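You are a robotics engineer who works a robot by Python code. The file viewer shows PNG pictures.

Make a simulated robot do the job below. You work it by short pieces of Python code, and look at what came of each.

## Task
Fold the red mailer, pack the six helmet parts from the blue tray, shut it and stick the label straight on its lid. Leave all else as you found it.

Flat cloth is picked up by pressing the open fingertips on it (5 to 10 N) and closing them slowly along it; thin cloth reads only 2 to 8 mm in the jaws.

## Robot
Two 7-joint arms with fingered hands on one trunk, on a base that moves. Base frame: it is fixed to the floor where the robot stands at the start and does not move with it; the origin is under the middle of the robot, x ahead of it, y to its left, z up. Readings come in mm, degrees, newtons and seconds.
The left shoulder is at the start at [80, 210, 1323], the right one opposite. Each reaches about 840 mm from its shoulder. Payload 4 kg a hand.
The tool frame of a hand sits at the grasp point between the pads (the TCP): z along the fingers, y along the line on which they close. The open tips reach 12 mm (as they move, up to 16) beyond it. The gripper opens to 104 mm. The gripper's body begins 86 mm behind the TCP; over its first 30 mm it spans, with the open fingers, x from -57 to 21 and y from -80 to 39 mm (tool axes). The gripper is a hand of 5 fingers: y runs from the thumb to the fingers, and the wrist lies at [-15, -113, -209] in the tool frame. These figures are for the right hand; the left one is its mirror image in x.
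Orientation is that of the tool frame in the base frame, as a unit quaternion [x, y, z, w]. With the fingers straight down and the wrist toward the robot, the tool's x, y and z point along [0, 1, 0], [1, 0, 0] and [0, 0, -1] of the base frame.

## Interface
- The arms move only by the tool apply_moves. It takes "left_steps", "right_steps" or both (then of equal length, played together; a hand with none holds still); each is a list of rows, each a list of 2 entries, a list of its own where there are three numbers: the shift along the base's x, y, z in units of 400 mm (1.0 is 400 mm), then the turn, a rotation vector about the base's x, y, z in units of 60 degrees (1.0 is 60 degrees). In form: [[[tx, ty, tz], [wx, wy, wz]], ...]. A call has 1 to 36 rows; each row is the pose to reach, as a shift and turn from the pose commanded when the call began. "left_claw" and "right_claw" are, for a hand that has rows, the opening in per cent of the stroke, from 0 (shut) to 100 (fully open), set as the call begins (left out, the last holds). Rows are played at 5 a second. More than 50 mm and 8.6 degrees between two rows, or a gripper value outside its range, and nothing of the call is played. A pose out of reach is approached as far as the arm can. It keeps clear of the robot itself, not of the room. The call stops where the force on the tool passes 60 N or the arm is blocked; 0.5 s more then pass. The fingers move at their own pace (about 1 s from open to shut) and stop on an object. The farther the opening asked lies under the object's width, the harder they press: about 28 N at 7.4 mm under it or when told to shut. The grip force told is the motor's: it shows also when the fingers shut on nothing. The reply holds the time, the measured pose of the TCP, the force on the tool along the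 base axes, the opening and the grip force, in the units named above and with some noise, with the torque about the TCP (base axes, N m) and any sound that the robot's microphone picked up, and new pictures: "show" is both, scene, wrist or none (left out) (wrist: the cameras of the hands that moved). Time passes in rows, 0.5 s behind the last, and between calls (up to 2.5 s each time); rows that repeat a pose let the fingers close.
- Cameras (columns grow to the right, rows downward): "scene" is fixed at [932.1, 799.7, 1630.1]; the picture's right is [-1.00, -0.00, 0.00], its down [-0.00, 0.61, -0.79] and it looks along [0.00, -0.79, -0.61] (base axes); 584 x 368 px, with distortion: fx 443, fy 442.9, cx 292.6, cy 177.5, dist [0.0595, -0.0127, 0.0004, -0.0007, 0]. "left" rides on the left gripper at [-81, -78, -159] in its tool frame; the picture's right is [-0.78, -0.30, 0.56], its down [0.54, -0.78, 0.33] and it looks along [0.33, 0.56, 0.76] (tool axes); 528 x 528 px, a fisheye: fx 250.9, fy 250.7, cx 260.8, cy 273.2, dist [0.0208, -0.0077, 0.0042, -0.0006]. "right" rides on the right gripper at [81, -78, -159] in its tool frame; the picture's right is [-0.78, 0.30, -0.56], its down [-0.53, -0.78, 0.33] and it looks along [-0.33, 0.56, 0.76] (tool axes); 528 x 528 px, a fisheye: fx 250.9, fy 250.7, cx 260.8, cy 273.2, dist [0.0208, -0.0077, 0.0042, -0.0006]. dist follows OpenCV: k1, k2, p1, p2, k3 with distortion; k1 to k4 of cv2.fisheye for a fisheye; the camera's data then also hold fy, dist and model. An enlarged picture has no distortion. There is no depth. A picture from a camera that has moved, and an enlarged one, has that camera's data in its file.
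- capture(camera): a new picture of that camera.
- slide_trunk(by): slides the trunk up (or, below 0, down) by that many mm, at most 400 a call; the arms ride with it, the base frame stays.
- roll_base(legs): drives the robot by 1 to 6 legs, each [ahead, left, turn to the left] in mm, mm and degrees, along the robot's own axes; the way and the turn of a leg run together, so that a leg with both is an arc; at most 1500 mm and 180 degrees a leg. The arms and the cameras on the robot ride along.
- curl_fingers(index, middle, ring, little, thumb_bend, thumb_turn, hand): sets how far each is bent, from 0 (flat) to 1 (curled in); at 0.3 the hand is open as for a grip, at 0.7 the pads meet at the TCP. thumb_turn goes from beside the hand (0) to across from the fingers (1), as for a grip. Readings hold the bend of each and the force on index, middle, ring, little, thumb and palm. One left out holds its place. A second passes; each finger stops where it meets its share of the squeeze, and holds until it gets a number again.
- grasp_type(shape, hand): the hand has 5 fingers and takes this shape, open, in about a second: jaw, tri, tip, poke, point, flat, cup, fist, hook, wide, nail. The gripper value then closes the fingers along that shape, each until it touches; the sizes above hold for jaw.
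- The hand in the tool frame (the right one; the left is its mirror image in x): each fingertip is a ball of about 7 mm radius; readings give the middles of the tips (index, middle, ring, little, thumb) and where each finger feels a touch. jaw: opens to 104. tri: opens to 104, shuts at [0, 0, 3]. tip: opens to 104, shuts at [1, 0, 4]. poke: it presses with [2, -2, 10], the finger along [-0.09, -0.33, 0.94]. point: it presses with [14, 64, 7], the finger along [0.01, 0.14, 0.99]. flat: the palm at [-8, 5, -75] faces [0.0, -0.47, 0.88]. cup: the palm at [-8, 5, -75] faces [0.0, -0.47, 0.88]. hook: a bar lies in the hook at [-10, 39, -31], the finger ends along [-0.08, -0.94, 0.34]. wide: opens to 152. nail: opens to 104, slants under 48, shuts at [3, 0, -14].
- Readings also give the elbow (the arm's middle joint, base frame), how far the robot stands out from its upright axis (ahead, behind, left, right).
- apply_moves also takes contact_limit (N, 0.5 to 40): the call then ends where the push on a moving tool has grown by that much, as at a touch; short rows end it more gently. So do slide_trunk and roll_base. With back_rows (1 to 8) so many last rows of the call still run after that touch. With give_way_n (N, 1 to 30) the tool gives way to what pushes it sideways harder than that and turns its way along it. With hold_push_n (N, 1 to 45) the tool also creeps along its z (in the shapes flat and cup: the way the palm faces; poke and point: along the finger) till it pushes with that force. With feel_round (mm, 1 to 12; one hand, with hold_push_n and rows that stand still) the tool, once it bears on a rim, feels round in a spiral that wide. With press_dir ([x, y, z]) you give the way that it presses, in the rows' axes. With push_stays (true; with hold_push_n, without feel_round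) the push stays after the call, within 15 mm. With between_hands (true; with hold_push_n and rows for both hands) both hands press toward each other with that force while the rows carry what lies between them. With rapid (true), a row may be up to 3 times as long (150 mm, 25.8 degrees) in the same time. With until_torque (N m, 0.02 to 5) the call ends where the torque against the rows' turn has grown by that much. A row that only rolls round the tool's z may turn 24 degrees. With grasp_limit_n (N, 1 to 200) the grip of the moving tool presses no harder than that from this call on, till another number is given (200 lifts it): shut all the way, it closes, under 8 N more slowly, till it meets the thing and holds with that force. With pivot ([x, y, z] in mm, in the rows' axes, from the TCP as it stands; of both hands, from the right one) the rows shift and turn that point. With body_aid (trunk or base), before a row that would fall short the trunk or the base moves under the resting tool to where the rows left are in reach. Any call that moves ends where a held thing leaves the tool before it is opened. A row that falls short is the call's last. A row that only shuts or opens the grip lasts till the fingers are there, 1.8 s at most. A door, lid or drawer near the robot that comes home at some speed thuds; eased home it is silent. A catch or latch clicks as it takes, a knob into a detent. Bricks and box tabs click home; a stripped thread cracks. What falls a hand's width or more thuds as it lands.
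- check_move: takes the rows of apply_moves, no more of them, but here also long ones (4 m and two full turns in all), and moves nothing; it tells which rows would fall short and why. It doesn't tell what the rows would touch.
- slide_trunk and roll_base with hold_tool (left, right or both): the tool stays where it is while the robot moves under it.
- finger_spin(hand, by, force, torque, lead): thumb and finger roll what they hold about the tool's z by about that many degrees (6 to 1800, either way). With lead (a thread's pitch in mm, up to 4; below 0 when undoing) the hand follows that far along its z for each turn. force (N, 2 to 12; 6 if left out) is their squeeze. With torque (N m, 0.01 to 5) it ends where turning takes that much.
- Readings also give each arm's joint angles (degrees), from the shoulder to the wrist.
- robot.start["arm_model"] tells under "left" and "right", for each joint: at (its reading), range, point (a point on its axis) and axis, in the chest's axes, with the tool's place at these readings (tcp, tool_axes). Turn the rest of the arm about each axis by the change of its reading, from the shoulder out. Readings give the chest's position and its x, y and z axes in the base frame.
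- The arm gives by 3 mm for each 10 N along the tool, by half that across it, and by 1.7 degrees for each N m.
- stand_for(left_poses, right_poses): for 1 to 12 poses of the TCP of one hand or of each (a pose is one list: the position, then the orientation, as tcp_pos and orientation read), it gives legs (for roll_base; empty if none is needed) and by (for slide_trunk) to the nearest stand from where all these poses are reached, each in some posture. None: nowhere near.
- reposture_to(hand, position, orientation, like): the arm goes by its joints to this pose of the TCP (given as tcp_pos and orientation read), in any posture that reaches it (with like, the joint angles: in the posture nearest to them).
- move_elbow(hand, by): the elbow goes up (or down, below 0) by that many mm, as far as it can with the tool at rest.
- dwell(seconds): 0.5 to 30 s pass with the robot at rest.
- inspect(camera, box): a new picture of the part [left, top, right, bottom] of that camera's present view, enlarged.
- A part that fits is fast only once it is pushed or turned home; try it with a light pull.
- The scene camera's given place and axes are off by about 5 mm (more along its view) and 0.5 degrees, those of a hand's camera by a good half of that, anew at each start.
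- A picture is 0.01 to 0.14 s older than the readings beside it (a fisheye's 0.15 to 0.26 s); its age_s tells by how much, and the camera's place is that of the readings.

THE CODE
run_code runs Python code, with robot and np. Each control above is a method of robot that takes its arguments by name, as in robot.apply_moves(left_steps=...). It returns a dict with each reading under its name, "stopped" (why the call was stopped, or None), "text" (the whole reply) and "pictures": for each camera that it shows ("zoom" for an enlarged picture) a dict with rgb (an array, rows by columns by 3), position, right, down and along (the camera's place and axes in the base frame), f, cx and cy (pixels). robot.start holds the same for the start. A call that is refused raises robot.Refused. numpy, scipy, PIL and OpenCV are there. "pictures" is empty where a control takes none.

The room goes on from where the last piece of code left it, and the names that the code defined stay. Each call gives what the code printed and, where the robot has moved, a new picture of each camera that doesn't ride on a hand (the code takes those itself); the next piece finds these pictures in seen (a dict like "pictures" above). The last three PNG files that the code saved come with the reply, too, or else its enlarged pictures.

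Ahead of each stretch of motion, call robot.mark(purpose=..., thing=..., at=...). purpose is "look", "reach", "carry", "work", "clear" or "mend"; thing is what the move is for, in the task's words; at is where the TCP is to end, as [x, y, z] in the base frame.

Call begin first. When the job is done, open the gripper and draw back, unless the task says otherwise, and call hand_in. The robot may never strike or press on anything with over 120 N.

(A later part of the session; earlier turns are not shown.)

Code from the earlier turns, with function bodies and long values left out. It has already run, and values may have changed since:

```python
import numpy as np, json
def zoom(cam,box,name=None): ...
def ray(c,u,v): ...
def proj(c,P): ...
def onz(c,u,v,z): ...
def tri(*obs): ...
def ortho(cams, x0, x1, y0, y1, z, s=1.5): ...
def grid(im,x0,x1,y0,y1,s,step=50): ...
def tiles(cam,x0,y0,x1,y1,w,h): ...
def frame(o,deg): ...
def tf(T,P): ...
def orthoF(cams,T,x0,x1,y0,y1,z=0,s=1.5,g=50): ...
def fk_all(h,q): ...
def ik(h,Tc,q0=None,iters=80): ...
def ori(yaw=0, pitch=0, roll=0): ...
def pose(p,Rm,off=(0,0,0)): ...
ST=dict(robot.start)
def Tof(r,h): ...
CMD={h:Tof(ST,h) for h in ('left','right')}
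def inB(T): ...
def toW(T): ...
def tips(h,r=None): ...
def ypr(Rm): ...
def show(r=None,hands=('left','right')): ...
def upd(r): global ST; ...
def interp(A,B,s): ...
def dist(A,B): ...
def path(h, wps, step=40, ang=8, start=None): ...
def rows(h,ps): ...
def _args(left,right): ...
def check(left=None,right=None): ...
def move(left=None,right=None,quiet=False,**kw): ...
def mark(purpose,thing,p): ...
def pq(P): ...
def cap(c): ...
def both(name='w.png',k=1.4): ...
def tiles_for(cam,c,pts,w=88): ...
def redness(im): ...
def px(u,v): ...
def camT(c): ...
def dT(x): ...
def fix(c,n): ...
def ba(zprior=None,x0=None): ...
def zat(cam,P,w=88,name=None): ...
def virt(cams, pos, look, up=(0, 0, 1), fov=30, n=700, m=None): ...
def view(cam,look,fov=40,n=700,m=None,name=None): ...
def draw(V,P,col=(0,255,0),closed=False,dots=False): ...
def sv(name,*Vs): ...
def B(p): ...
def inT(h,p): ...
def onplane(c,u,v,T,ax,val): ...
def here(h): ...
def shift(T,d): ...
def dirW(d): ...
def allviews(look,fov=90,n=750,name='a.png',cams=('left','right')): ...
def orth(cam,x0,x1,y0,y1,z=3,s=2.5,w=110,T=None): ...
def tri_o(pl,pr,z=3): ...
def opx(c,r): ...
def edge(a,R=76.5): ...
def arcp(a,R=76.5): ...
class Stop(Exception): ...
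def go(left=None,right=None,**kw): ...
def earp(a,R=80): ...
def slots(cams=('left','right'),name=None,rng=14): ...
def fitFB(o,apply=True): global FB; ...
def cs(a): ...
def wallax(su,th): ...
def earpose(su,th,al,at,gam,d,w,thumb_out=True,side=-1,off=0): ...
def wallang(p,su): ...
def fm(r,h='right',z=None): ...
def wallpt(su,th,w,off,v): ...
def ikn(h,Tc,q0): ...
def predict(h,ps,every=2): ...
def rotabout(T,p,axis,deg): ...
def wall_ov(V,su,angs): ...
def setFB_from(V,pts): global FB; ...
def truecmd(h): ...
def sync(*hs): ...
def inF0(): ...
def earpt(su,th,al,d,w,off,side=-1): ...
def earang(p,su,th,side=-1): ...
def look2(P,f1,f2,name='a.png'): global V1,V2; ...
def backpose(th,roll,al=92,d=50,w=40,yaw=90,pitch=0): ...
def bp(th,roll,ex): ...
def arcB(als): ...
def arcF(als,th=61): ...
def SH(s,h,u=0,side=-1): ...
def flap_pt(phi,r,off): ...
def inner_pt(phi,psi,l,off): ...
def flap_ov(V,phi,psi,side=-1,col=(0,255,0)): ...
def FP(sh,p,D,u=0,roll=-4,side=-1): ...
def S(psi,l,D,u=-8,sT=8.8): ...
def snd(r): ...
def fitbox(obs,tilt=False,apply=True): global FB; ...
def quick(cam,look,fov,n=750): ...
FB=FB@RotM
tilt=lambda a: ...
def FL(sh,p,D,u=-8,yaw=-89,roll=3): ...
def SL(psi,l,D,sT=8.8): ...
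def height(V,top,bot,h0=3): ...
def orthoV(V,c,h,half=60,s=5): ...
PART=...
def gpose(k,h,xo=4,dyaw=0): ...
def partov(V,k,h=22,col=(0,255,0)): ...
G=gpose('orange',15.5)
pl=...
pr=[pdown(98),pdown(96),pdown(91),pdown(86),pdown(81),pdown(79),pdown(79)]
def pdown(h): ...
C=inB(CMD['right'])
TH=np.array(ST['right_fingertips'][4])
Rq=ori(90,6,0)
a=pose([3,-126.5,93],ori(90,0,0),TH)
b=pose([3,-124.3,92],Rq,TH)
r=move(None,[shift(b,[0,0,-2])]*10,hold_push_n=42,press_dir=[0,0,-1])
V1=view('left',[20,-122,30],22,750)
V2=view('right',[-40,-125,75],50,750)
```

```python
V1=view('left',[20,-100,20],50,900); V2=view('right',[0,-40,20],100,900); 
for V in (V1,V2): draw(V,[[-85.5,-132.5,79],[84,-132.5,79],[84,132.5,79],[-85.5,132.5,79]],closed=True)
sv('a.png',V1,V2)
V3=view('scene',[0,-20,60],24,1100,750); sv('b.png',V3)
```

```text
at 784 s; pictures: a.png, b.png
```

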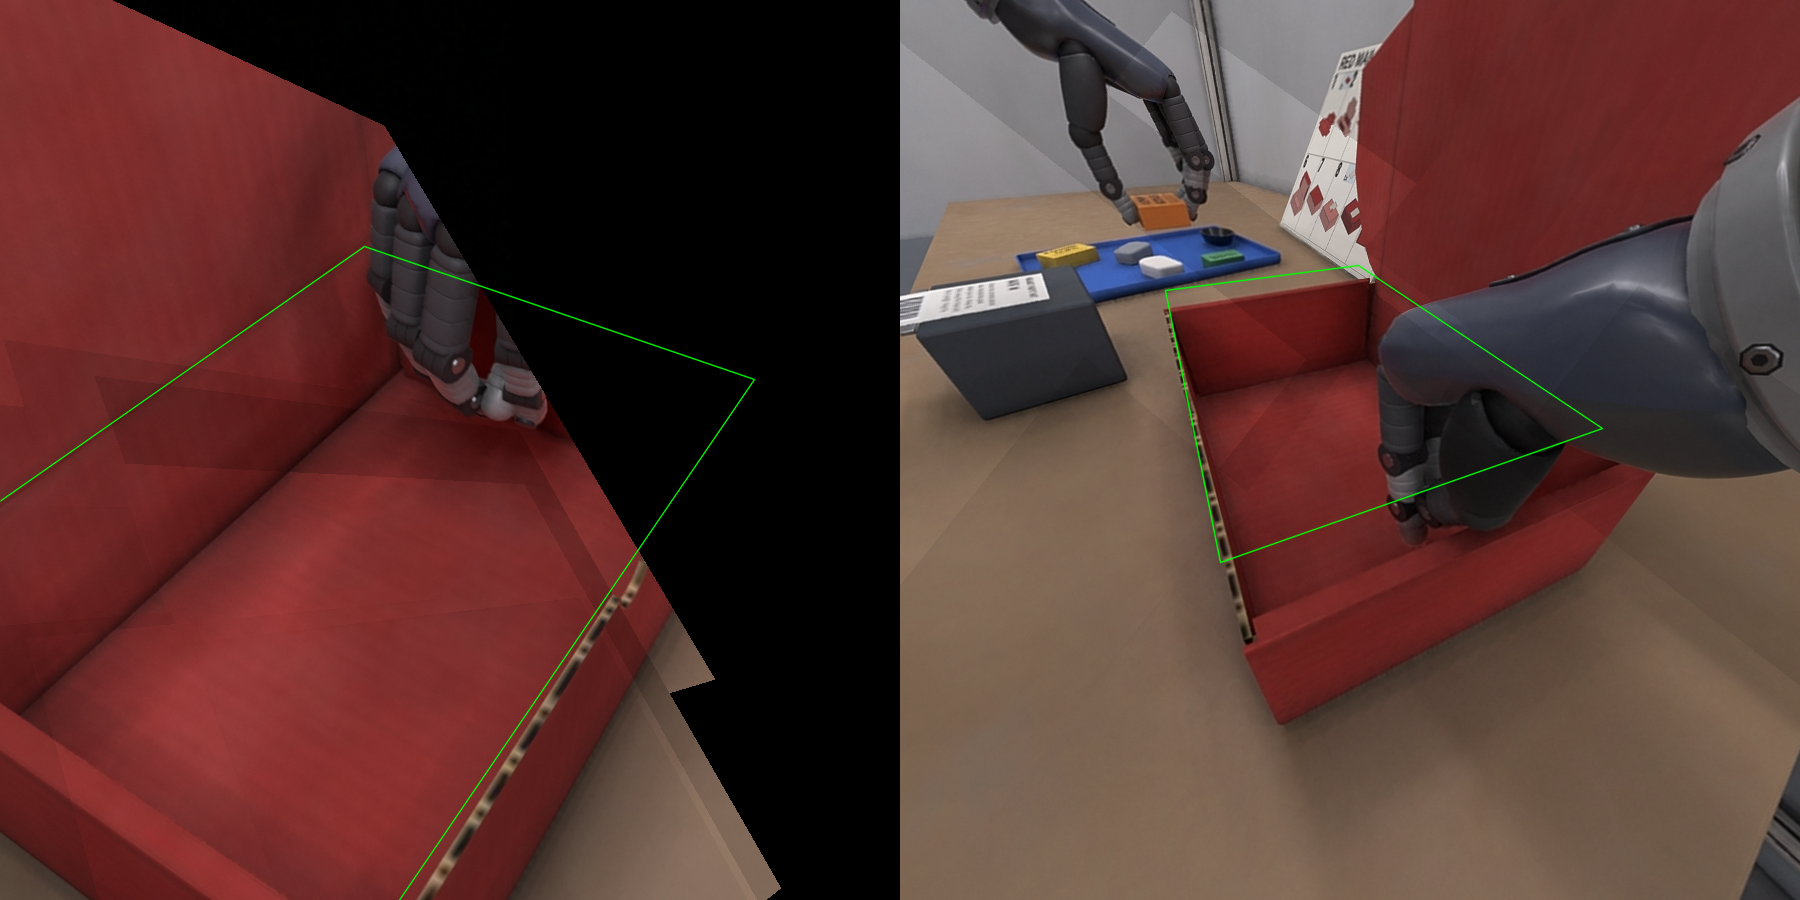

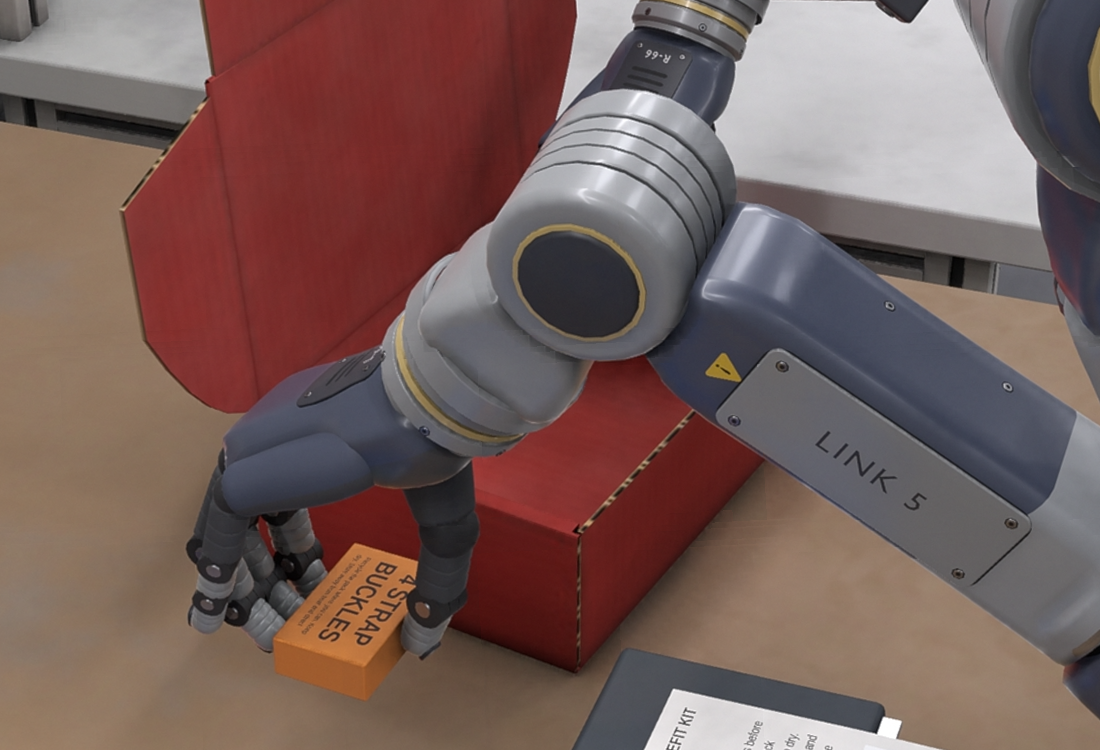

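```python
sync('right'); C=inB(CMD['right']); print(C[:3,3])
r=move(None,[C]*6,hold_push_n=40,press_dir=[0,0,-1]); snd(r); print(r.get('right_touch'))
C=inB(CMD['right'])
wait=pose([-10,-300,150],ori(75,15,-10))
mark('clear','right wall of the mailer',wait)
pr=path('right',[(pose([2,-116,60],ori(90,5,0)),20),(pose([0,-120,108],ori(90,5,0)),30),wait])
r=go(None,pr[:5]); r=go(None,pr[5:],right_claw=60)
V1=view('left',[0,-150,20],22,750); V2=view('right',[0,-30,30],80,750); sv('a.png',V1,V2)
V3=view('scene',[0,-20,60],24,1100,750); sv('b.png',V3)
```

```text
[   2.5 -122.3   30.7]
t 785.9 stopped: None []
  right tcp [   3.7 -121.    13.8] ypr [89.   6.4  0. ] F [ 1.2  0.3 30. ] gap 0.1 grip 27.8 ff [32.0, 45.0, 0.1, 0.0, 0.0, 0.0] q [59.7, 69.0, -119.5, 84.3, -59.2, 41.9, 96.2]
SOUND: []
[[5.8, 0.3, 1.4], [-7.2, 4.6, 0.8], None, None, None]
t 788.0 stopped: None []
  right tcp [  -2.  -120.4  109.5] ypr [90.8  4.7 -0.3] F [-0.4  0.3  0. ] gap 0.1 grip 28.3 ff [0.0, 0.0, 0.0, 0.0, 0.1, 0.0] q [61.2, 84.1, -114.8, 98.2, -56.3, 44.0, 106.8]
t 789.5 stopped: None []
  right tcp [  -6.7 -299.1  148. ] ypr [ 75.4  15.1 -10.4] F [-0.1 -0.3  0.2] gap 62.9 grip 0.1 ff [0.0, 0.0, 0.0, 0.0, 0.0, 0.0] q [96.6, 79.3, -106.0, 93.0, -46.4, 60.6, 79.7]
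at 789 s; pictures: scene, a.png, b.png
```

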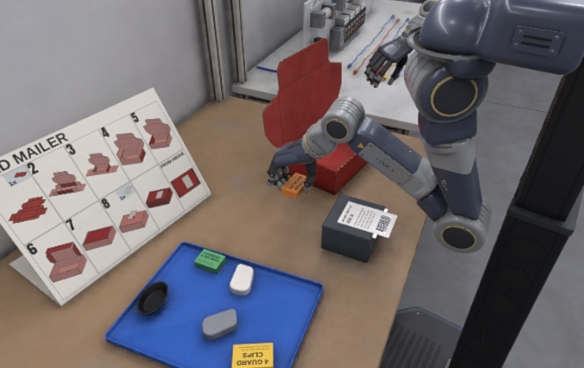

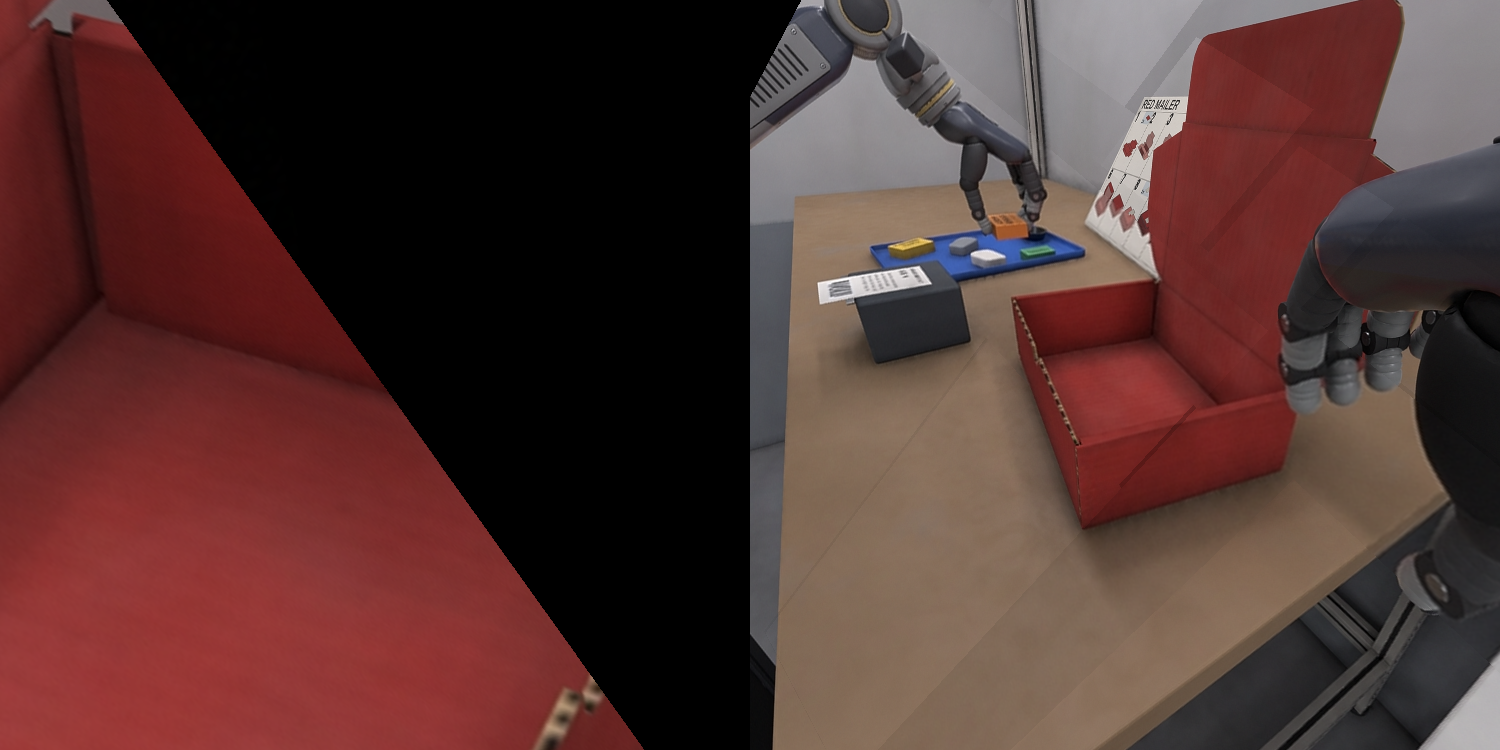

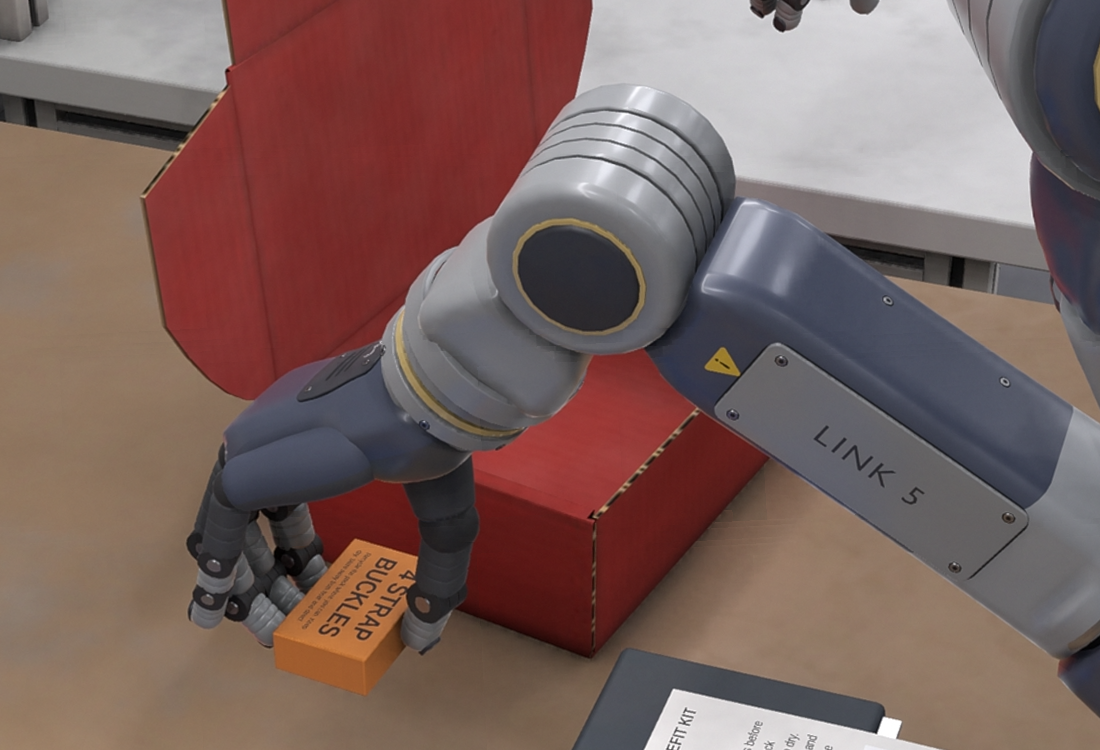

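```python
FBold=FB.copy()
fitbox([(V2,(-85.5,-132.5,0),(334,527)),(V2,(84,-132.5,0),(533,469)),(V2,(-85.5,132.5,79),(263,297)),(V3,(-85.5,132.5,0),(591,657)),(V3,(-85.5,132.5,79),(594,515))])
def boxov(V,col=(0,255,0)):
    draw(V,np.array([[-85.5,-132.5,79],[84,-132.5,79],[84,132.5,79],[-85.5,132.5,79]]),col,closed=True)
    draw(V,np.array([[-85.5,-132.5,0],[84,-132.5,0],[84,132.5,0],[-85.5,132.5,0]]),(255,255,0),closed=True)
    draw(V,np.array([[-82.5,-123.5,79],[82.5,-123.5,79],[82.5,123.5,79],[-82.5,123.5,79]]),(0,255,255),closed=True)
Vs=view('scene',[0,0,60],fov=26,n=800)
Vr=view('right',[0,0,60],fov=80,n=800)
Vl=view('left',[0,0,60],fov=90,n=800)
for V in (Vs,Vr,Vl): boxov(V)
sv('a.png',Vs); sv('b.png',Vr); sv('c.png',Vl)
print(inF0(FB) if callable(inF0) else inF0)
show()
```

```text
fit [  0.7 -40.    1.4] res [ 1.4  2.1 -1.2  0.3 -1.8 -0.5 -0.9 -0.4 -1.5  0.1]
Traceback (most recent call last):
  File "code158", line 13, in <module>
    print(inF0(FB) if callable(inF0) else inF0)
          ~~~~^^^^
TypeError: inF0() takes 0 positional arguments but 1 was given
at 789 s; pictures: a.png, b.png, c.png
```

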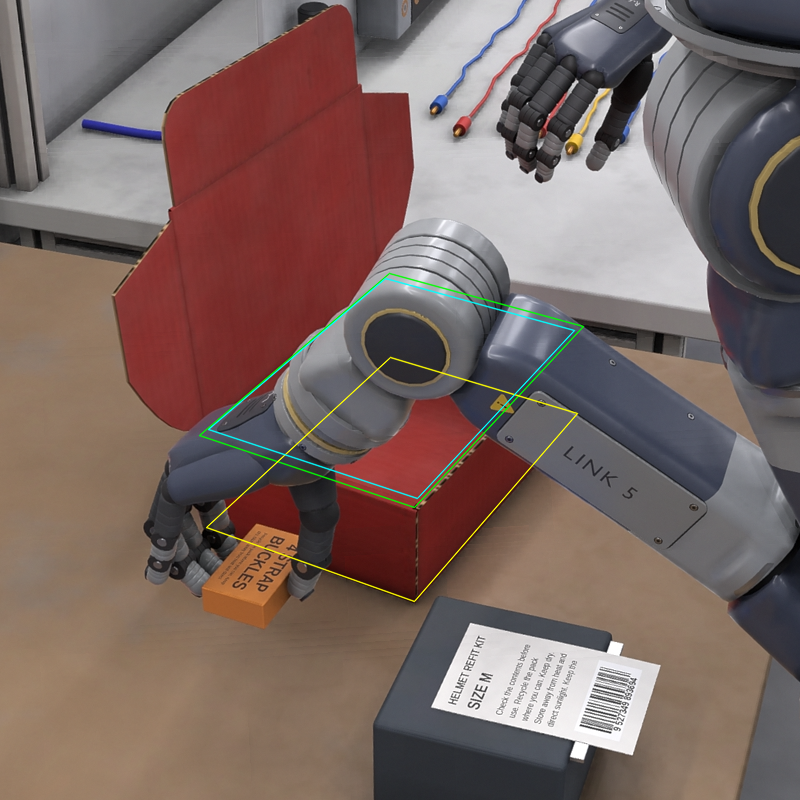

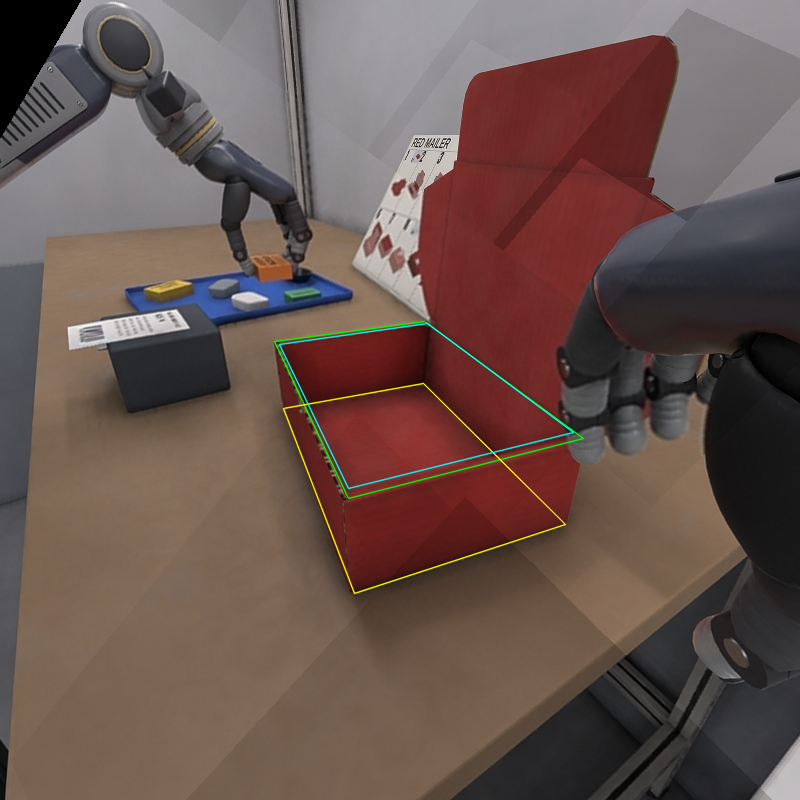

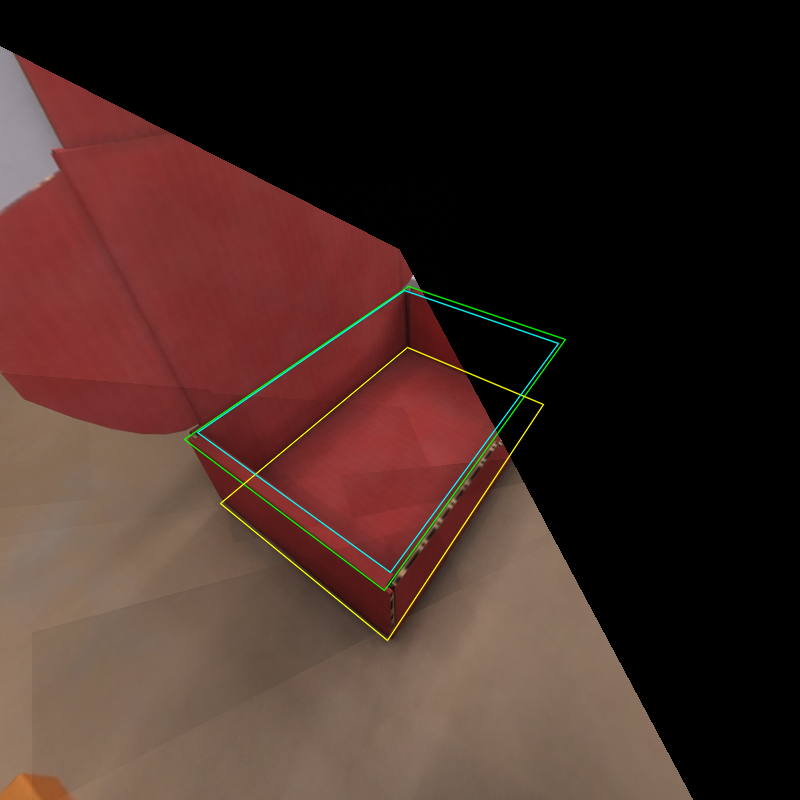

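```python
inF0(); show()
print(tips('left').round(0)); print(tips('right').round(0))
Pa=pose([-10,-70,112],ori(0,0,0),[4,0,0]); Pb=pose([-2,-72,22],ori(0,0,0),[4,0,0])
ps=path('left',[pose([-40,120,125],ori(2,0,0),[4,0,0]),pose([-12,-40,122],ori(0,0,0),[4,0,0]),pose([-4,-70,95],ori(0,0,0),[4,0,0]),Pb],step=45)
print(len(ps)); predict('left',ps); check(left=ps)
print(robot.start['arm_model']['left'] if 0 else [j['range'] for j in robot.start['arm_model']['left']['joints']] if 'joints' in robot.start['arm_model']['left'] else robot.start['arm_model']['left'].keys())
```

```text
t 789.5 stopped: None []
  left tcp [-65.3 274.3 121.8] ypr [ 3.  -0.2 -0.3] F [-0.9 -0.4 -0.6] gap 33.5 grip 19.6 ff [11.0, 4.4, 2.2, 0.1, 17.8, 0.0] q [34.1, -14.4, -27.3, 134.1, -0.9, -84.6, -9.1]
  right tcp [ -13.6 -258.8  148. ] ypr [ 74.1  15.1 -10.4] F [-0.1 -0.3  0.2] gap 62.9 grip 0.1 ff [0.0, 0.0, 0.0, 0.0, 0.0, 0.0] q [96.6, 79.3, -106.0, 93.0, -46.4, 60.6, 79.7]
[[-43. 269. 117.]
 [-43. 285. 119.]
 [-44. 303. 121.]
 [-27. 318. 134.]
 [-92. 273. 119.]]
[[ -10. -220.  153.]
 [   6. -225.  156.]
 [  20. -229.  162.]
 [  32. -234.  177.]
 [ -22. -295.  135.]]
11
1 [ 25.  -9. -44. 130. -16. -87.  12.] elbow [-402.  255.  152.] wrist [-166.  207.  333.] 0.0
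3 [ 16.   8. -59. 121. -19. -97.  38.] elbow [-317.  297.  147.] wrist [-154.  127.  334.] 0.0
5 [  -2.   25.  -60.  108.  -10. -102.   57.] elbow [-220.  289.  171.] wrist [-140.   49.  333.] 0.0
7 [ -18.   37.  -55.   92.   -4. -101.   67.] elbow [-169.  239.  201.] wrist [-125.  -29.  331.] 0.0
9 [-23.  37. -56.  79.  -6. -90.  73.] elbow [-175.  227.  199.] wrist [-116.  -60.  268.] 0.0
10 [-23.  34. -57.  74.  -7. -84.  76.] elbow [-184.  229.  193.] wrist [-115.  -61.  231.] 0.0
every row is in reach
left fingertips at the last pose, as now bent (base frame): [[789.0, -334.0, 896.0], [799.0, -322.0, 897.0], [808.0, -307.0, 900.0], [831.0, -306.0, 912.0], [753.0, -302.0, 898.0]]
dict_keys(['at', 'range', 'point', 'axis', 'slides', 'tcp', 'tool_axes'])
at 789 s; pictures: scene
```

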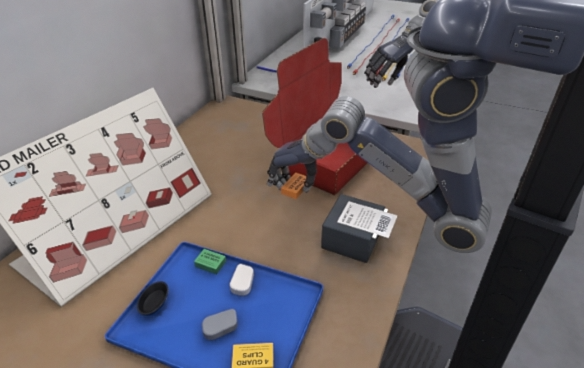

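```python
print(robot.start['arm_model']['left']['range'])
Pb=pose([0,-72,25],ori(0,0,0),[4,0,0]); Pc=pose([0,-72,14],ori(0,0,0),[4,0,0])
ps=path('left',[pose([-40,120,122],ori(2,0,0),[4,0,0]),pose([-12,-30,116],ori(0,0,0),[4,0,0]),pose([-4,-62,98],ori(0,0,0),[4,0,0]),(pose([0,-72,65],ori(0,0,0),[4,0,0]),35),(Pb,22)],step=45)
mark('carry','orange carton of strap buckles',Pc)
r=go(left=ps)
r=move(left=path('left',[Pc],step=4),contact_limit=3)
print(tips('left').round(1))
Vl=view('left',[0,-90,10],fov=70,n=800); boxov(Vl); Vr=view('right',[0,0,60],fov=70,n=800); boxov(Vr)
sv('a.png',Vl); sv('b.png',Vr)
```

```text
[[-107.0, 107.0], [-66.0, 124.0], [-147.0, 147.0], [2.0, 147.0], [-164.0, 164.0], [-115.0, 115.0], [-172.0, 172.0]]
t 793.0 stopped: None []
  left tcp [ -1.8 -77.7  25.5] ypr [ 0.3 -0.1 -0.1] F [-0.7  0.5 -0.1] gap 32.5 grip 19.6 ff [10.7, 4.0, 3.0, 0.0, 17.6, 0.1] q [-24.5, 34.1, -55.1, 74.5, -8.2, -85.0, 75.2]
t 794.4 stopped: stopped in row 3 (left hand): the force on the tool changed by as much as was asked; the commanded pose now lies on the row's line, as far along as the tool got []
  left tcp [ -0.4 -77.5  15.9] ypr [ 0.3 -0.  -0.3] F [ 0.3 -0.1  1.5] gap 31.9 grip 19.7 ff [11.6, 4.6, 3.2, 0.0, 18.4, 0.1] q [-24.5, 33.5, -55.2, 73.1, -8.8, -83.3, 75.7]
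[[ 21.7 -83.5  11.5]
 [ 21.9 -65.9  11.8]
 [ 22.  -49.8  15.5]
 [ 39.5 -35.3  28.2]
 [-27.  -77.2  12.8]]
at 794 s; pictures: scene, a.png, b.png
```

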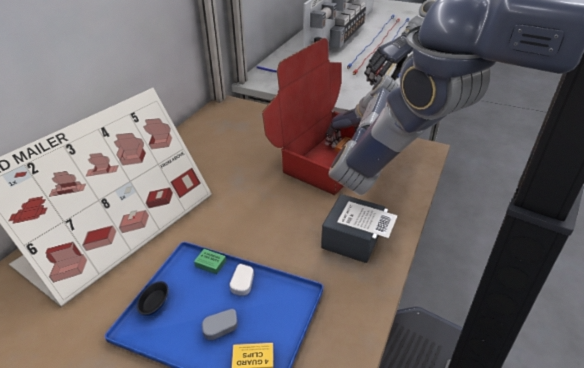

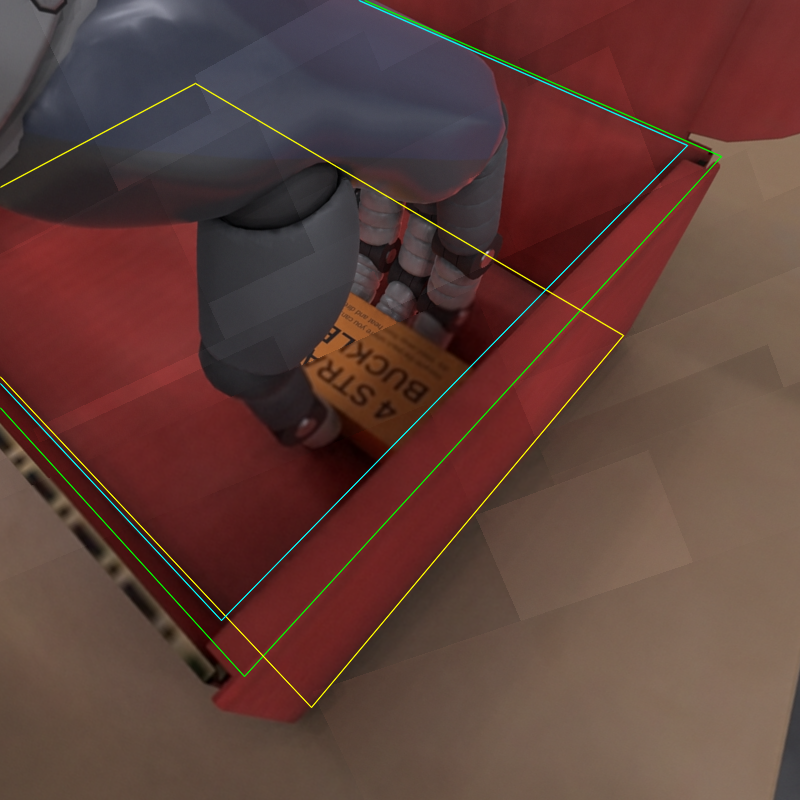

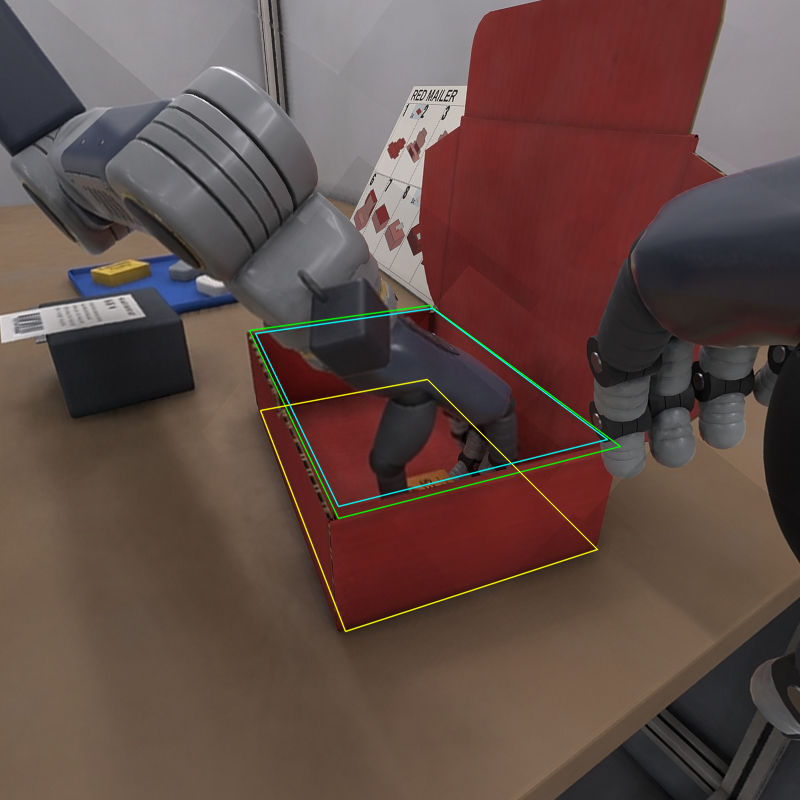

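```python
P0=here('left')
G=gpose('white',19.5); Gp=gpose('white',62)
print(PART.keys(), G[:3,3], ypr(G[:3,:3]))
up1=shift(P0,[0,0,1]) 
up=[P0,P0,P0]+path('left',[(shift(P0,[0,2,25]),25),(shift(P0,[-3,10,65]),42),shift(P0,[-10,45,96])],step=45)
mark('clear','orange carton of strap buckles',up[-1])
W1=interp(up[-1],gpose('white',108),0.5)
rest=path('left',[W1,interp(up[-1],gpose('white',108),0.9),Gp],step=46,start=up[-1])
check(left=up+rest); predict('left',up+rest,3)
```

```text
dict_keys(['orange', 'white', 'yellow', 'black', 'grey', 'green']) [-77.  489.9  19.5] [23.6 -0.   0. ]
every row is in reach
left fingertips at the last pose, as now bent (base frame): [[1063.0, 178.0, 936.0], [1066.0, 194.0, 937.0], [1070.0, 210.0, 941.0], [1091.0, 221.0, 953.0], [1017.0, 194.0, 938.0]]
2 [-24.  33. -55.  73.  -9. -83.  76.] elbow [-188.  229.  190.] wrist [-113.  -60.  225.] 0.0
5 [-22.  36. -54.  83.  -6. -93.  71.] elbow [-177.  229.  198.] wrist [-116.  -50.  290.] 0.0
8 [  -8.   27.  -56.  102.  -10. -100.   62.] elbow [-210.  275.  176.] wrist [-129.   24.  321.] 0.0
11 [ 22.   2. -59. 120. -22. -92.  37.] elbow [-346.  287.  147.] wrist [-147.  142.  320.] 0.0
14 [ 37. -14. -38. 130. -14. -81.   6.] elbow [-416.  224.  160.] wrist [-163.  259.  319.] 0.0
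17 [ 50.  -8. -19. 127.   6. -84. -14.] elbow [-381.  226.  153.] wrist [-177.  373.  318.] 0.0
20 [ 59.  -3. -10. 113.  16. -77. -27.] elbow [-358.  243.  148.] wrist [-187.  458.  271.] 0.0
at 794 s; pictures: scene
```

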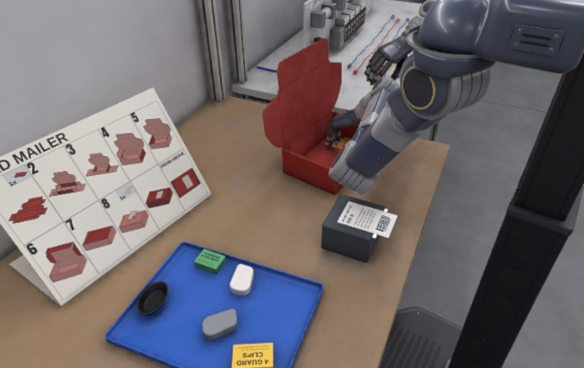

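```python
predict('left',up+rest+[G],len(up+rest)+1)
r=go(left=up[1:],left_claw=60)
mark('reach','white helmet part',G)
r=go(left=rest)
Vl=view('left',G[:3,3],fov=60,n=800)
for k in PART: 
    if k!='orange': partov(Vl,k,22)
Vs=view('scene',[0,-20,40],fov=22,n=700); boxov(Vs)
sv('a.png',Vl); sv('b.png',Vs)
```

```text
21 [ 59.  -6.  -9. 107.  17. -69. -30.] elbow [-366.  229.  151.] wrist [-187.  458.  229.] 0.0
t 797.2 stopped: None []
  left tcp [-10.6 -31.8 111.4] ypr [ 0.3 -0.1 -0.1] F [-0.   0.9 -0.1] gap 63.0 grip 0.1 ff [0.1, 0.0, 0.0, 0.0, 0.0, 0.1] q [-17.4, 33.0, -53.1, 94.0, -8.0, -99.4, 65.0]
t 800.9 stopped: None []
  left tcp [-77.5 491.2  62.3] ypr [23.4 -0.3  0.4] F [-0.6  0.5  0.2] gap 63.0 grip 0.1 ff [0.1, 0.0, 0.0, 0.0, 0.0, 0.1] q [50.6, -2.5, -2.1, 113.1, 16.1, -77.5, -26.2]
at 801 s; pictures: scene, a.png, b.png
```

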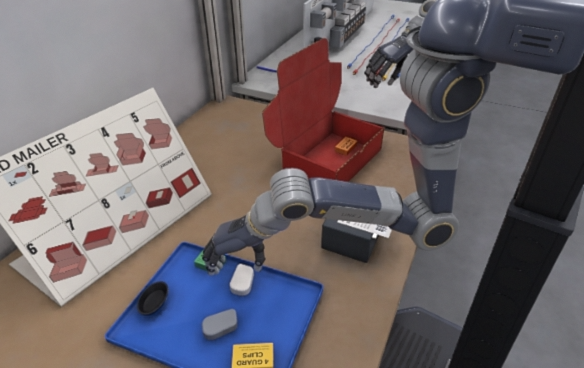

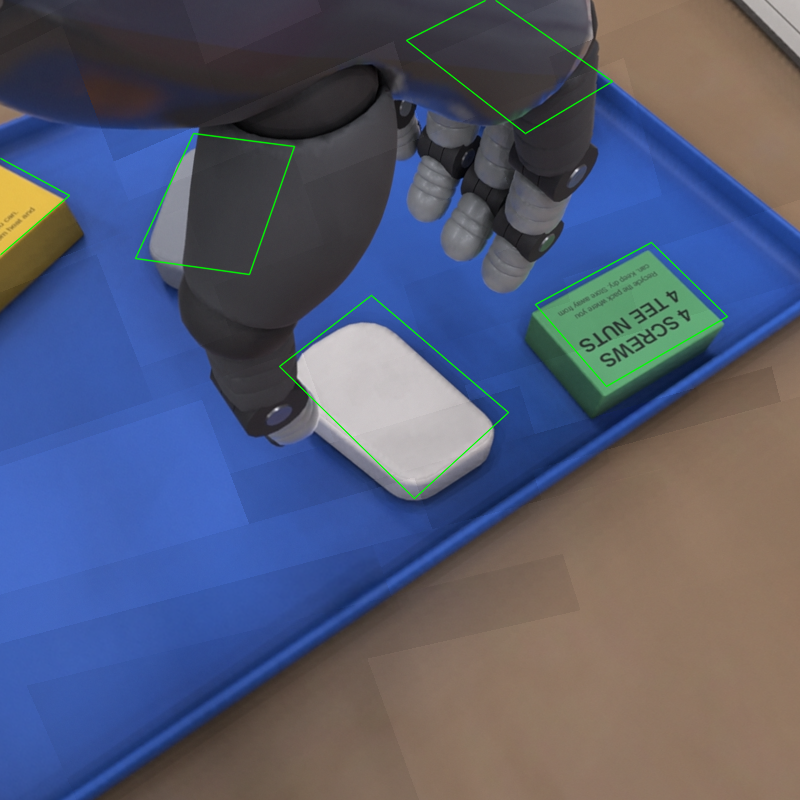

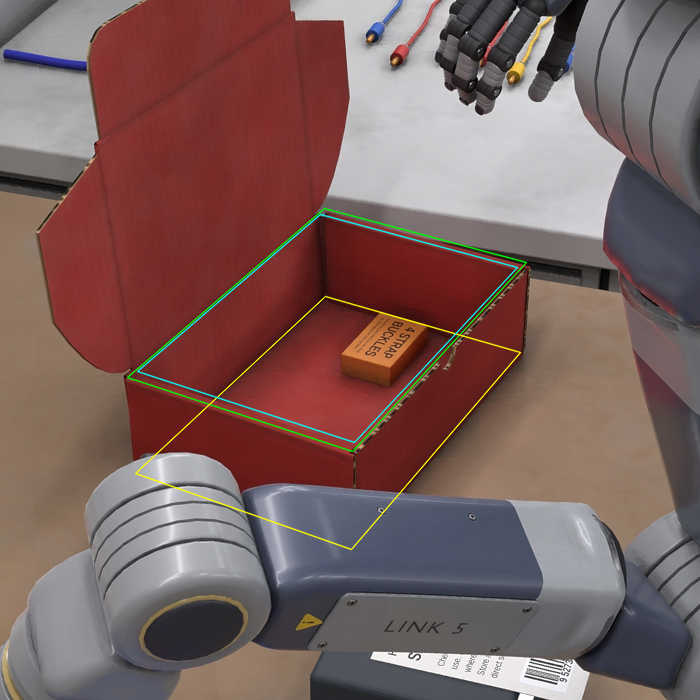

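```python
for px in [(342,374),(389,386)]: print(onplane(Vs,*px,FB,2,3).round(1))
for hh in (20,23,26):
    print(hh,[onplane(Vs,*px,FB,2,hh).round(0) for px in [(342,351),(391,363),(427,319)]])
G=gpose('white',19.5)
r=go(left=path('left',[gpose('white',34),(G,10)],step=30))
r=go(left=[G],left_claw=0,grasp_limit_n=12)
print(r.get('left_touch')); print(tips('left').round(1))
Vl=view('left',G[:3,3],fov=45,n=700); partov(Vl,'white',21); sv('a.png',Vl)
```

```text
[ 16.1 -37.8   3. ]
[-21.7 -40.7   3. ]
20 [array([ 19., -42.,  20.]), array([-20., -46.,  20.]), array([ -16., -112.,   20.])]
23 [array([ 16., -38.,  23.]), array([-23., -42.,  23.]), array([ -18., -108.,   23.])]
26 [array([ 14., -34.,  26.]), array([-25., -38.,  26.]), array([ -21., -103.,   26.])]
t 801.9 stopped: None []
  left tcp [-77.8 491.1  21.5] ypr [23.4 -0.3  0.4] F [0.3 0.3 0.2] gap 63.0 grip 0.0 ff [0.0, 0.0, 0.0, 0.0, 0.0, 0.0] q [50.3, -5.7, -1.6, 107.5, 17.0, -69.1, -29.1]
t 803.4 stopped: None []
  left tcp [-77.9 491.3  21.8] ypr [23.4 -0.3  0.4] F [-0.2  0.3  0.3] gap 36.3 grip 11.6 ff [3.5, 1.3, 1.7, 0.0, 6.7, 0.0] q [50.3, -5.7, -1.6, 107.5, 16.9, -69.1, -29.1]
[[-5.9, 18.1, 4.7], [10.5, 17.8, 3.9], [25.3, 16.4, 1.0], None, [0.1, -21.5, 3.2]]
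[[ -53.8  494.6   17.5]
 [ -59.8  511.1   18.1]
 [ -69.8  524.4   21. ]
 [ -74.9  539.5   33.4]
 [-102.4  479.    18.4]]
at 803 s; pictures: scene, a.png
```

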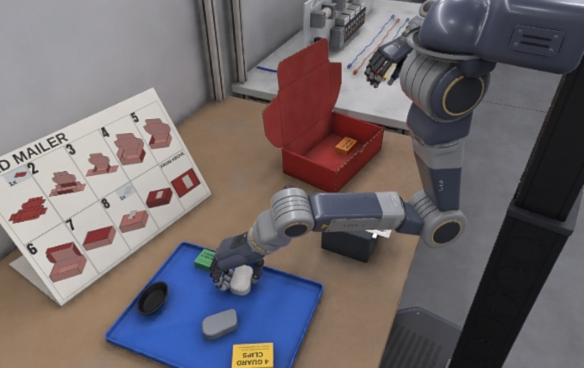

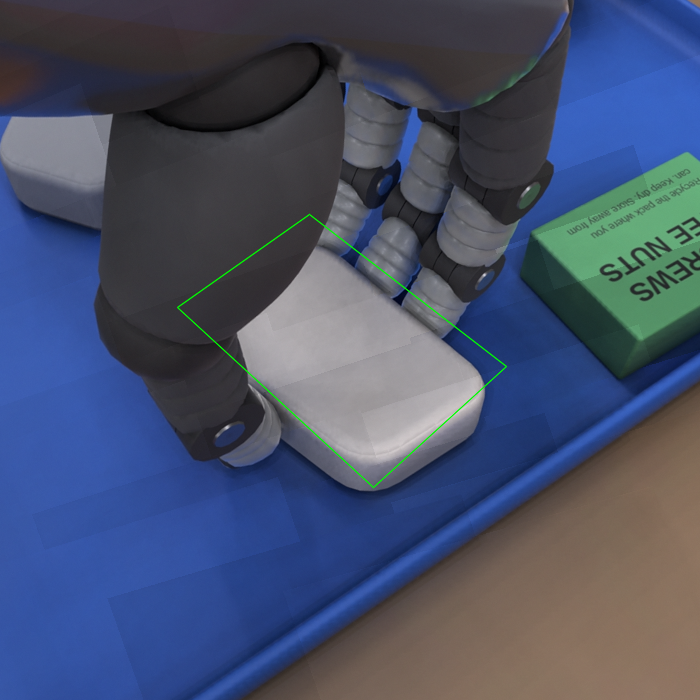

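```python
def carry_in(k,tgt,hc,yaw=0,roll=0,xo=4,yo=0,ht=118):
    P0=here('left'); Rf=ori(yaw,0,roll); off=[xo,yo,0]
    Pend=pose([tgt[0],tgt[1],hc+8],Rf,off)
    top0=shift(P0,[0,0,ht-P0[2,3]]); top1=pose([tgt[0]-8,tgt[1],ht],Rf,off)
    L=np.linalg.norm(top1[:2,3]-top0[:2,3])
    a=interp(top0,top1,12/L); a[2,3]=P0[2,3]+52
    b=interp(top0,top1,55/L); b[2,3]=ht-14
    c=interp(top0,top1,110/L)
    d=interp(top0,top1,1-30/L)
    e=pose([tgt[0]-3,tgt[1]+4,ht-25],Rf,off)
    f=pose([tgt[0],tgt[1],max(hc+30,60)],Rf,off)
    return path('left',[(shift(P0,[0,0,18]),20),a,b,c,d,e,f,(Pend,24)],step=47),pose([tgt[0],tgt[1],hc-5],Rf,off)
ps,Pc=carry_in('white',(-1.5,-72),39,yo=-1.8)
print(len(ps)); check(left=ps); predict('left',ps,3)
mark('carry','white helmet part',Pc)
r=go(left=ps)
r=move(left=path('left',[Pc],step=4.5),contact_limit=2.5)
Vl=view('left',[0,-80,25],fov=55,n=700); sv('a.png',Vl)
```

```text
19
every row is in reach
left fingertips at the last pose, as now bent (base frame): [[791.0, -335.0, 921.0], [802.0, -322.0, 922.0], [810.0, -307.0, 925.0], [818.0, -295.0, 938.0], [753.0, -302.0, 923.0]]
2 [ 48.  -4.  -5. 120.  13. -81. -21.] elbow [-368.  241.  150.] wrist [-184.  427.  297.] 0.0
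5 [ 40.  -8. -14. 129.   4. -85.  -9.] elbow [-388.  235.  153.] wrist [-176.  358.  327.] 0.0
8 [ 25. -11. -34. 130. -17. -85.  14.] elbow [-408.  250.  155.] wrist [-162.  240.  327.] 0.0
11 [ 11.   7. -54. 118. -22. -97.  43.] elbow [-317.  295.  148.] wrist [-147.  123.  327.] 0.0
14 [ -13.   31.  -55.   99.   -9. -102.   64.] elbow [-196.  262.  184.] wrist [-131.    5.  327.] 0.0
17 [-24.  37. -53.  79.  -6. -91.  72.] elbow [-175.  223.  201.] wrist [-113.  -61.  278.] 0.0
18 [-24.  35. -54.  76.  -7. -88.  73.] elbow [-181.  226.  196.] wrist [-113.  -61.  256.] 0.0
t 808.4 stopped: None []
  left tcp [ -0.7 -74.9  48.3] ypr [-0.2 -0.3  0.2] F [-0.3 -0.7 -1. ] gap 33.2 grip 12.2 ff [5.6, 2.9, 3.2, 0.0, 11.6, 0.0] q [-24.1, 35.3, -54.1, 77.1, -7.1, -87.9, 72.5]
t 809.7 stopped: stopped in row 3 (left hand): the force on the tool changed by as much as was asked; the commanded pose now lies on the row's line, as far along as the tool got []
  left tcp [  0.2 -74.8  39.4] ypr [-0.2 -0.3  0.2] F [-0.5  0.2 -0.1] gap 33.7 grip 11.7 ff [6.0, 3.1, 3.1, 0.0, 11.7, 0.0] q [-24.0, 34.6, -54.1, 76.3, -7.7, -86.7, 72.8]
at 810 s; pictures: scene, a.png
```

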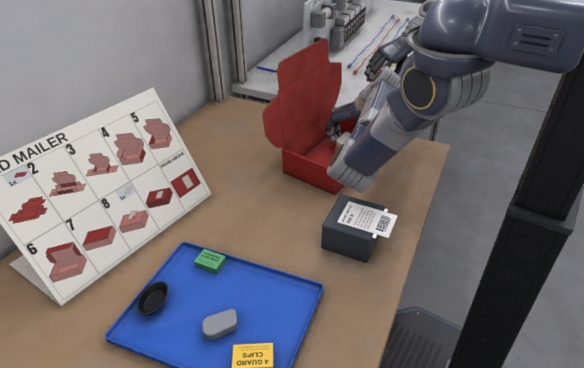

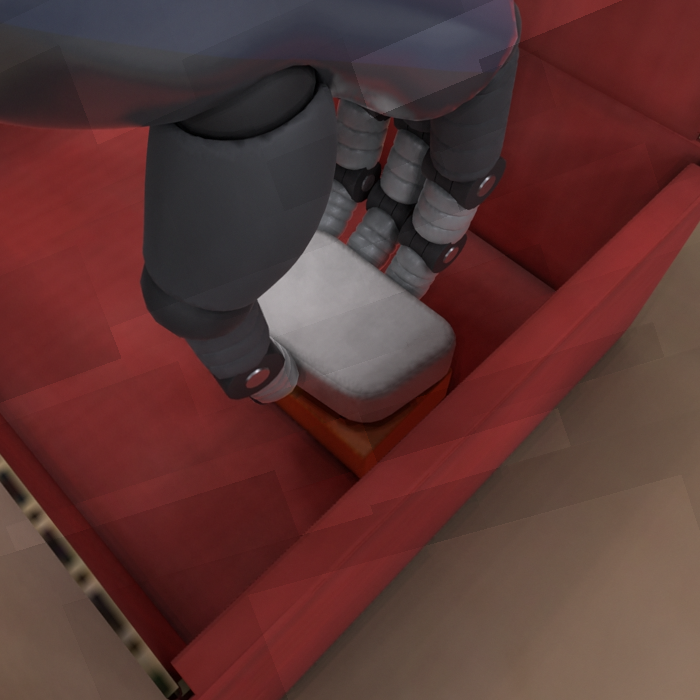

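```python
def out_to(k,ht=112,hp=62,G=None):
    P0=here('left'); G=gpose(k,19.5) if G is None else G
    Gp=shift(G,[0,0,hp-G[2,3]])
    u=[P0,P0]+path('left',[(shift(P0,[0,1,22]),25),shift(P0,[-3,8,max(62-0,0) if P0[2,3]<30 else 50])],step=45)
    top0=shift(P0,[-10,40,ht-P0[2,3]]); top1=shift(G,[0,0,ht-8-G[2,3]])
    L=np.linalg.norm(top1[:2,3]-top0[:2,3])
    rest=path('left',[top0,interp(top0,top1,1-45/L),Gp],step=47,start=u[-1])
    return u,rest,G
u,rest,G=out_to('yellow')
print(G[:3,3],ypr(G[:3,:3]),len(u),len(rest)); check(left=u+rest+[G]); predict('left',u+rest+[G],3)
```

```text
[-212.9  614.2   19.5] [-52.4  -0.    0. ] 4 17
every row is in reach
left fingertips at the last pose, as now bent (base frame): [[1001.0, 344.0, 894.0], [1017.0, 345.0, 894.0], [1033.0, 349.0, 898.0], [1049.0, 350.0, 911.0], [1003.0, 395.0, 895.0]]
2 [-23.  35. -54.  79.  -7. -89.  71.] elbow [-179.  228.  197.] wrist [-113.  -56.  270.] 0.0
5 [ -6.  26. -58. 104.  -9. -97.  55.] elbow [-218.  281.  173.] wrist [-136.   33.  321.] 0.0
8 [ 30. -14. -53. 127. -12. -81.  -0.] elbow [-418.  243.  159.] wrist [-170.  182.  319.] 0.0
11 [ 40. -19. -16. 134.  24. -92. -47.] elbow [-429.  199.  170.] wrist [-201.  330.  317.] 0.0
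14 [  53.    0.    7.  120.   42. -115.  -76.] elbow [-347.  256.  148.] wrist [-229.  476.  316.] 12.0
17 [ 107.   29.  -46.   94.   63. -115.  -87.] elbow [-396.  394.  179.] wrist [-247.  617.  314.] 13.0
20 [ 105.   43.  -48.   67.   66. -111. -107.] elbow [-411.  453.  218.] wrist [-270.  713.  271.] 0.0
21 [ 105.   41.  -50.   61.   64. -106. -112.] elbow [-407.  446.  212.] wrist [-270.  713.  229.] 0.0
at 810 s; pictures: scene
```

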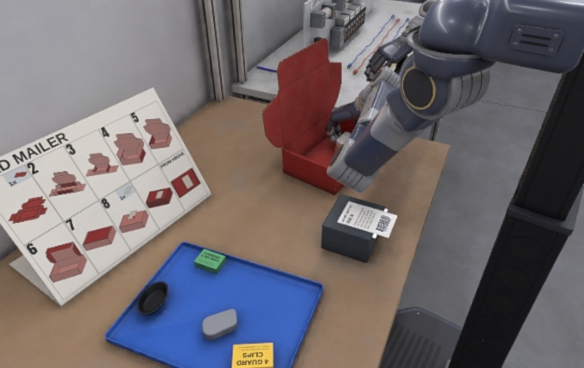

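```python
u,rest,G=out_to('yellow',G=gpose('yellow',19,dyaw=90))
print(G[:3,3],ypr(G[:3,:3]),len(u),len(rest)); r=check(left=u+rest+[G]); predict('left',u+rest+[G],3)
assert 'every row is in reach' in r['text']
mark('clear','white helmet part',u[-1])
r=go(left=u,left_claw=58)
mark('reach','yellow carton of guard clips',G)
r=go(left=rest,left_claw=84)
Vl=view('left',G[:3,3],fov=60,n=800)
for k in ('yellow','grey'): partov(Vl,k,26 if k=='yellow' else 22)
Vs=view('scene',[0,-20,40],fov=22,n=700); boxov(Vs)
sv('a.png',Vl); sv('b.png',Vs)
```

```text
[-207.3  613.5   19. ] [37.6 -0.   0. ] 4 17
every row is in reach
left fingertips at the last pose, as now bent (base frame): [[1032.0, 360.0, 894.0], [1031.0, 376.0, 894.0], [1027.0, 392.0, 898.0], [1026.0, 408.0, 910.0], [982.0, 362.0, 895.0]]
2 [-23.  35. -54.  79.  -7. -89.  71.] elbow [-179.  228.  197.] wrist [-113.  -56.  270.] 0.0
5 [  -9.   27.  -56.  102.  -11. -100.   62.] elbow [-212.  273.  175.] wrist [-137.   21.  321.] 0.0
8 [ 20.  -7. -60. 124. -31. -91.  36.] elbow [-386.  272.  151.] wrist [-177.  135.  319.] 0.0
11 [ 26. -29. -28. 137. -19. -74.   8.] elbow [-486.  203.  195.] wrist [-215.  249.  317.] 0.0
14 [ 36. -25.   6. 137.  14. -77. -17.] elbow [-451.  182.  184.] wrist [-251.  364.  316.] 0.0
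17 [ 45.  -4.  27. 123.  25. -90. -35.] elbow [-358.  238.  150.] wrist [-285.  479.  314.] 0.0
20 [ 51.   7.  33. 105.  23. -85. -46.] elbow [-318.  282.  148.] wrist [-306.  556.  271.] 0.0
21 [ 50.   4.  33.  99.  25. -77. -48.] elbow [-329.  267.  147.] wrist [-306.  556.  228.] 0.0
t 812.0 stopped: None []
  left tcp [ -4.9 -66.8  89.6] ypr [-0.2 -0.2  0.1] F [ 0.  -0.4  0.5] gap 59.8 grip 0.1 ff [0.0, 0.1, 0.0, 0.1, 0.0, 0.0] q [-23.6, 36.6, -52.3, 83.9, -6.3, -94.8, 69.4]
!! off left 4.1 1.4
t 815.8 stopped: None []
  left tcp [-208.   616.1   65.1] ypr [38.8 -0.3  0.7] F [-0.2  0.4  0.6] gap 87.9 grip 0.0 ff [0.0, 0.0, 0.0, 0.0, 0.0, 0.1] q [43.2, 8.0, 41.1, 105.0, 21.4, -85.2, -45.7]
at 816 s; pictures: scene, a.png, b.png
```

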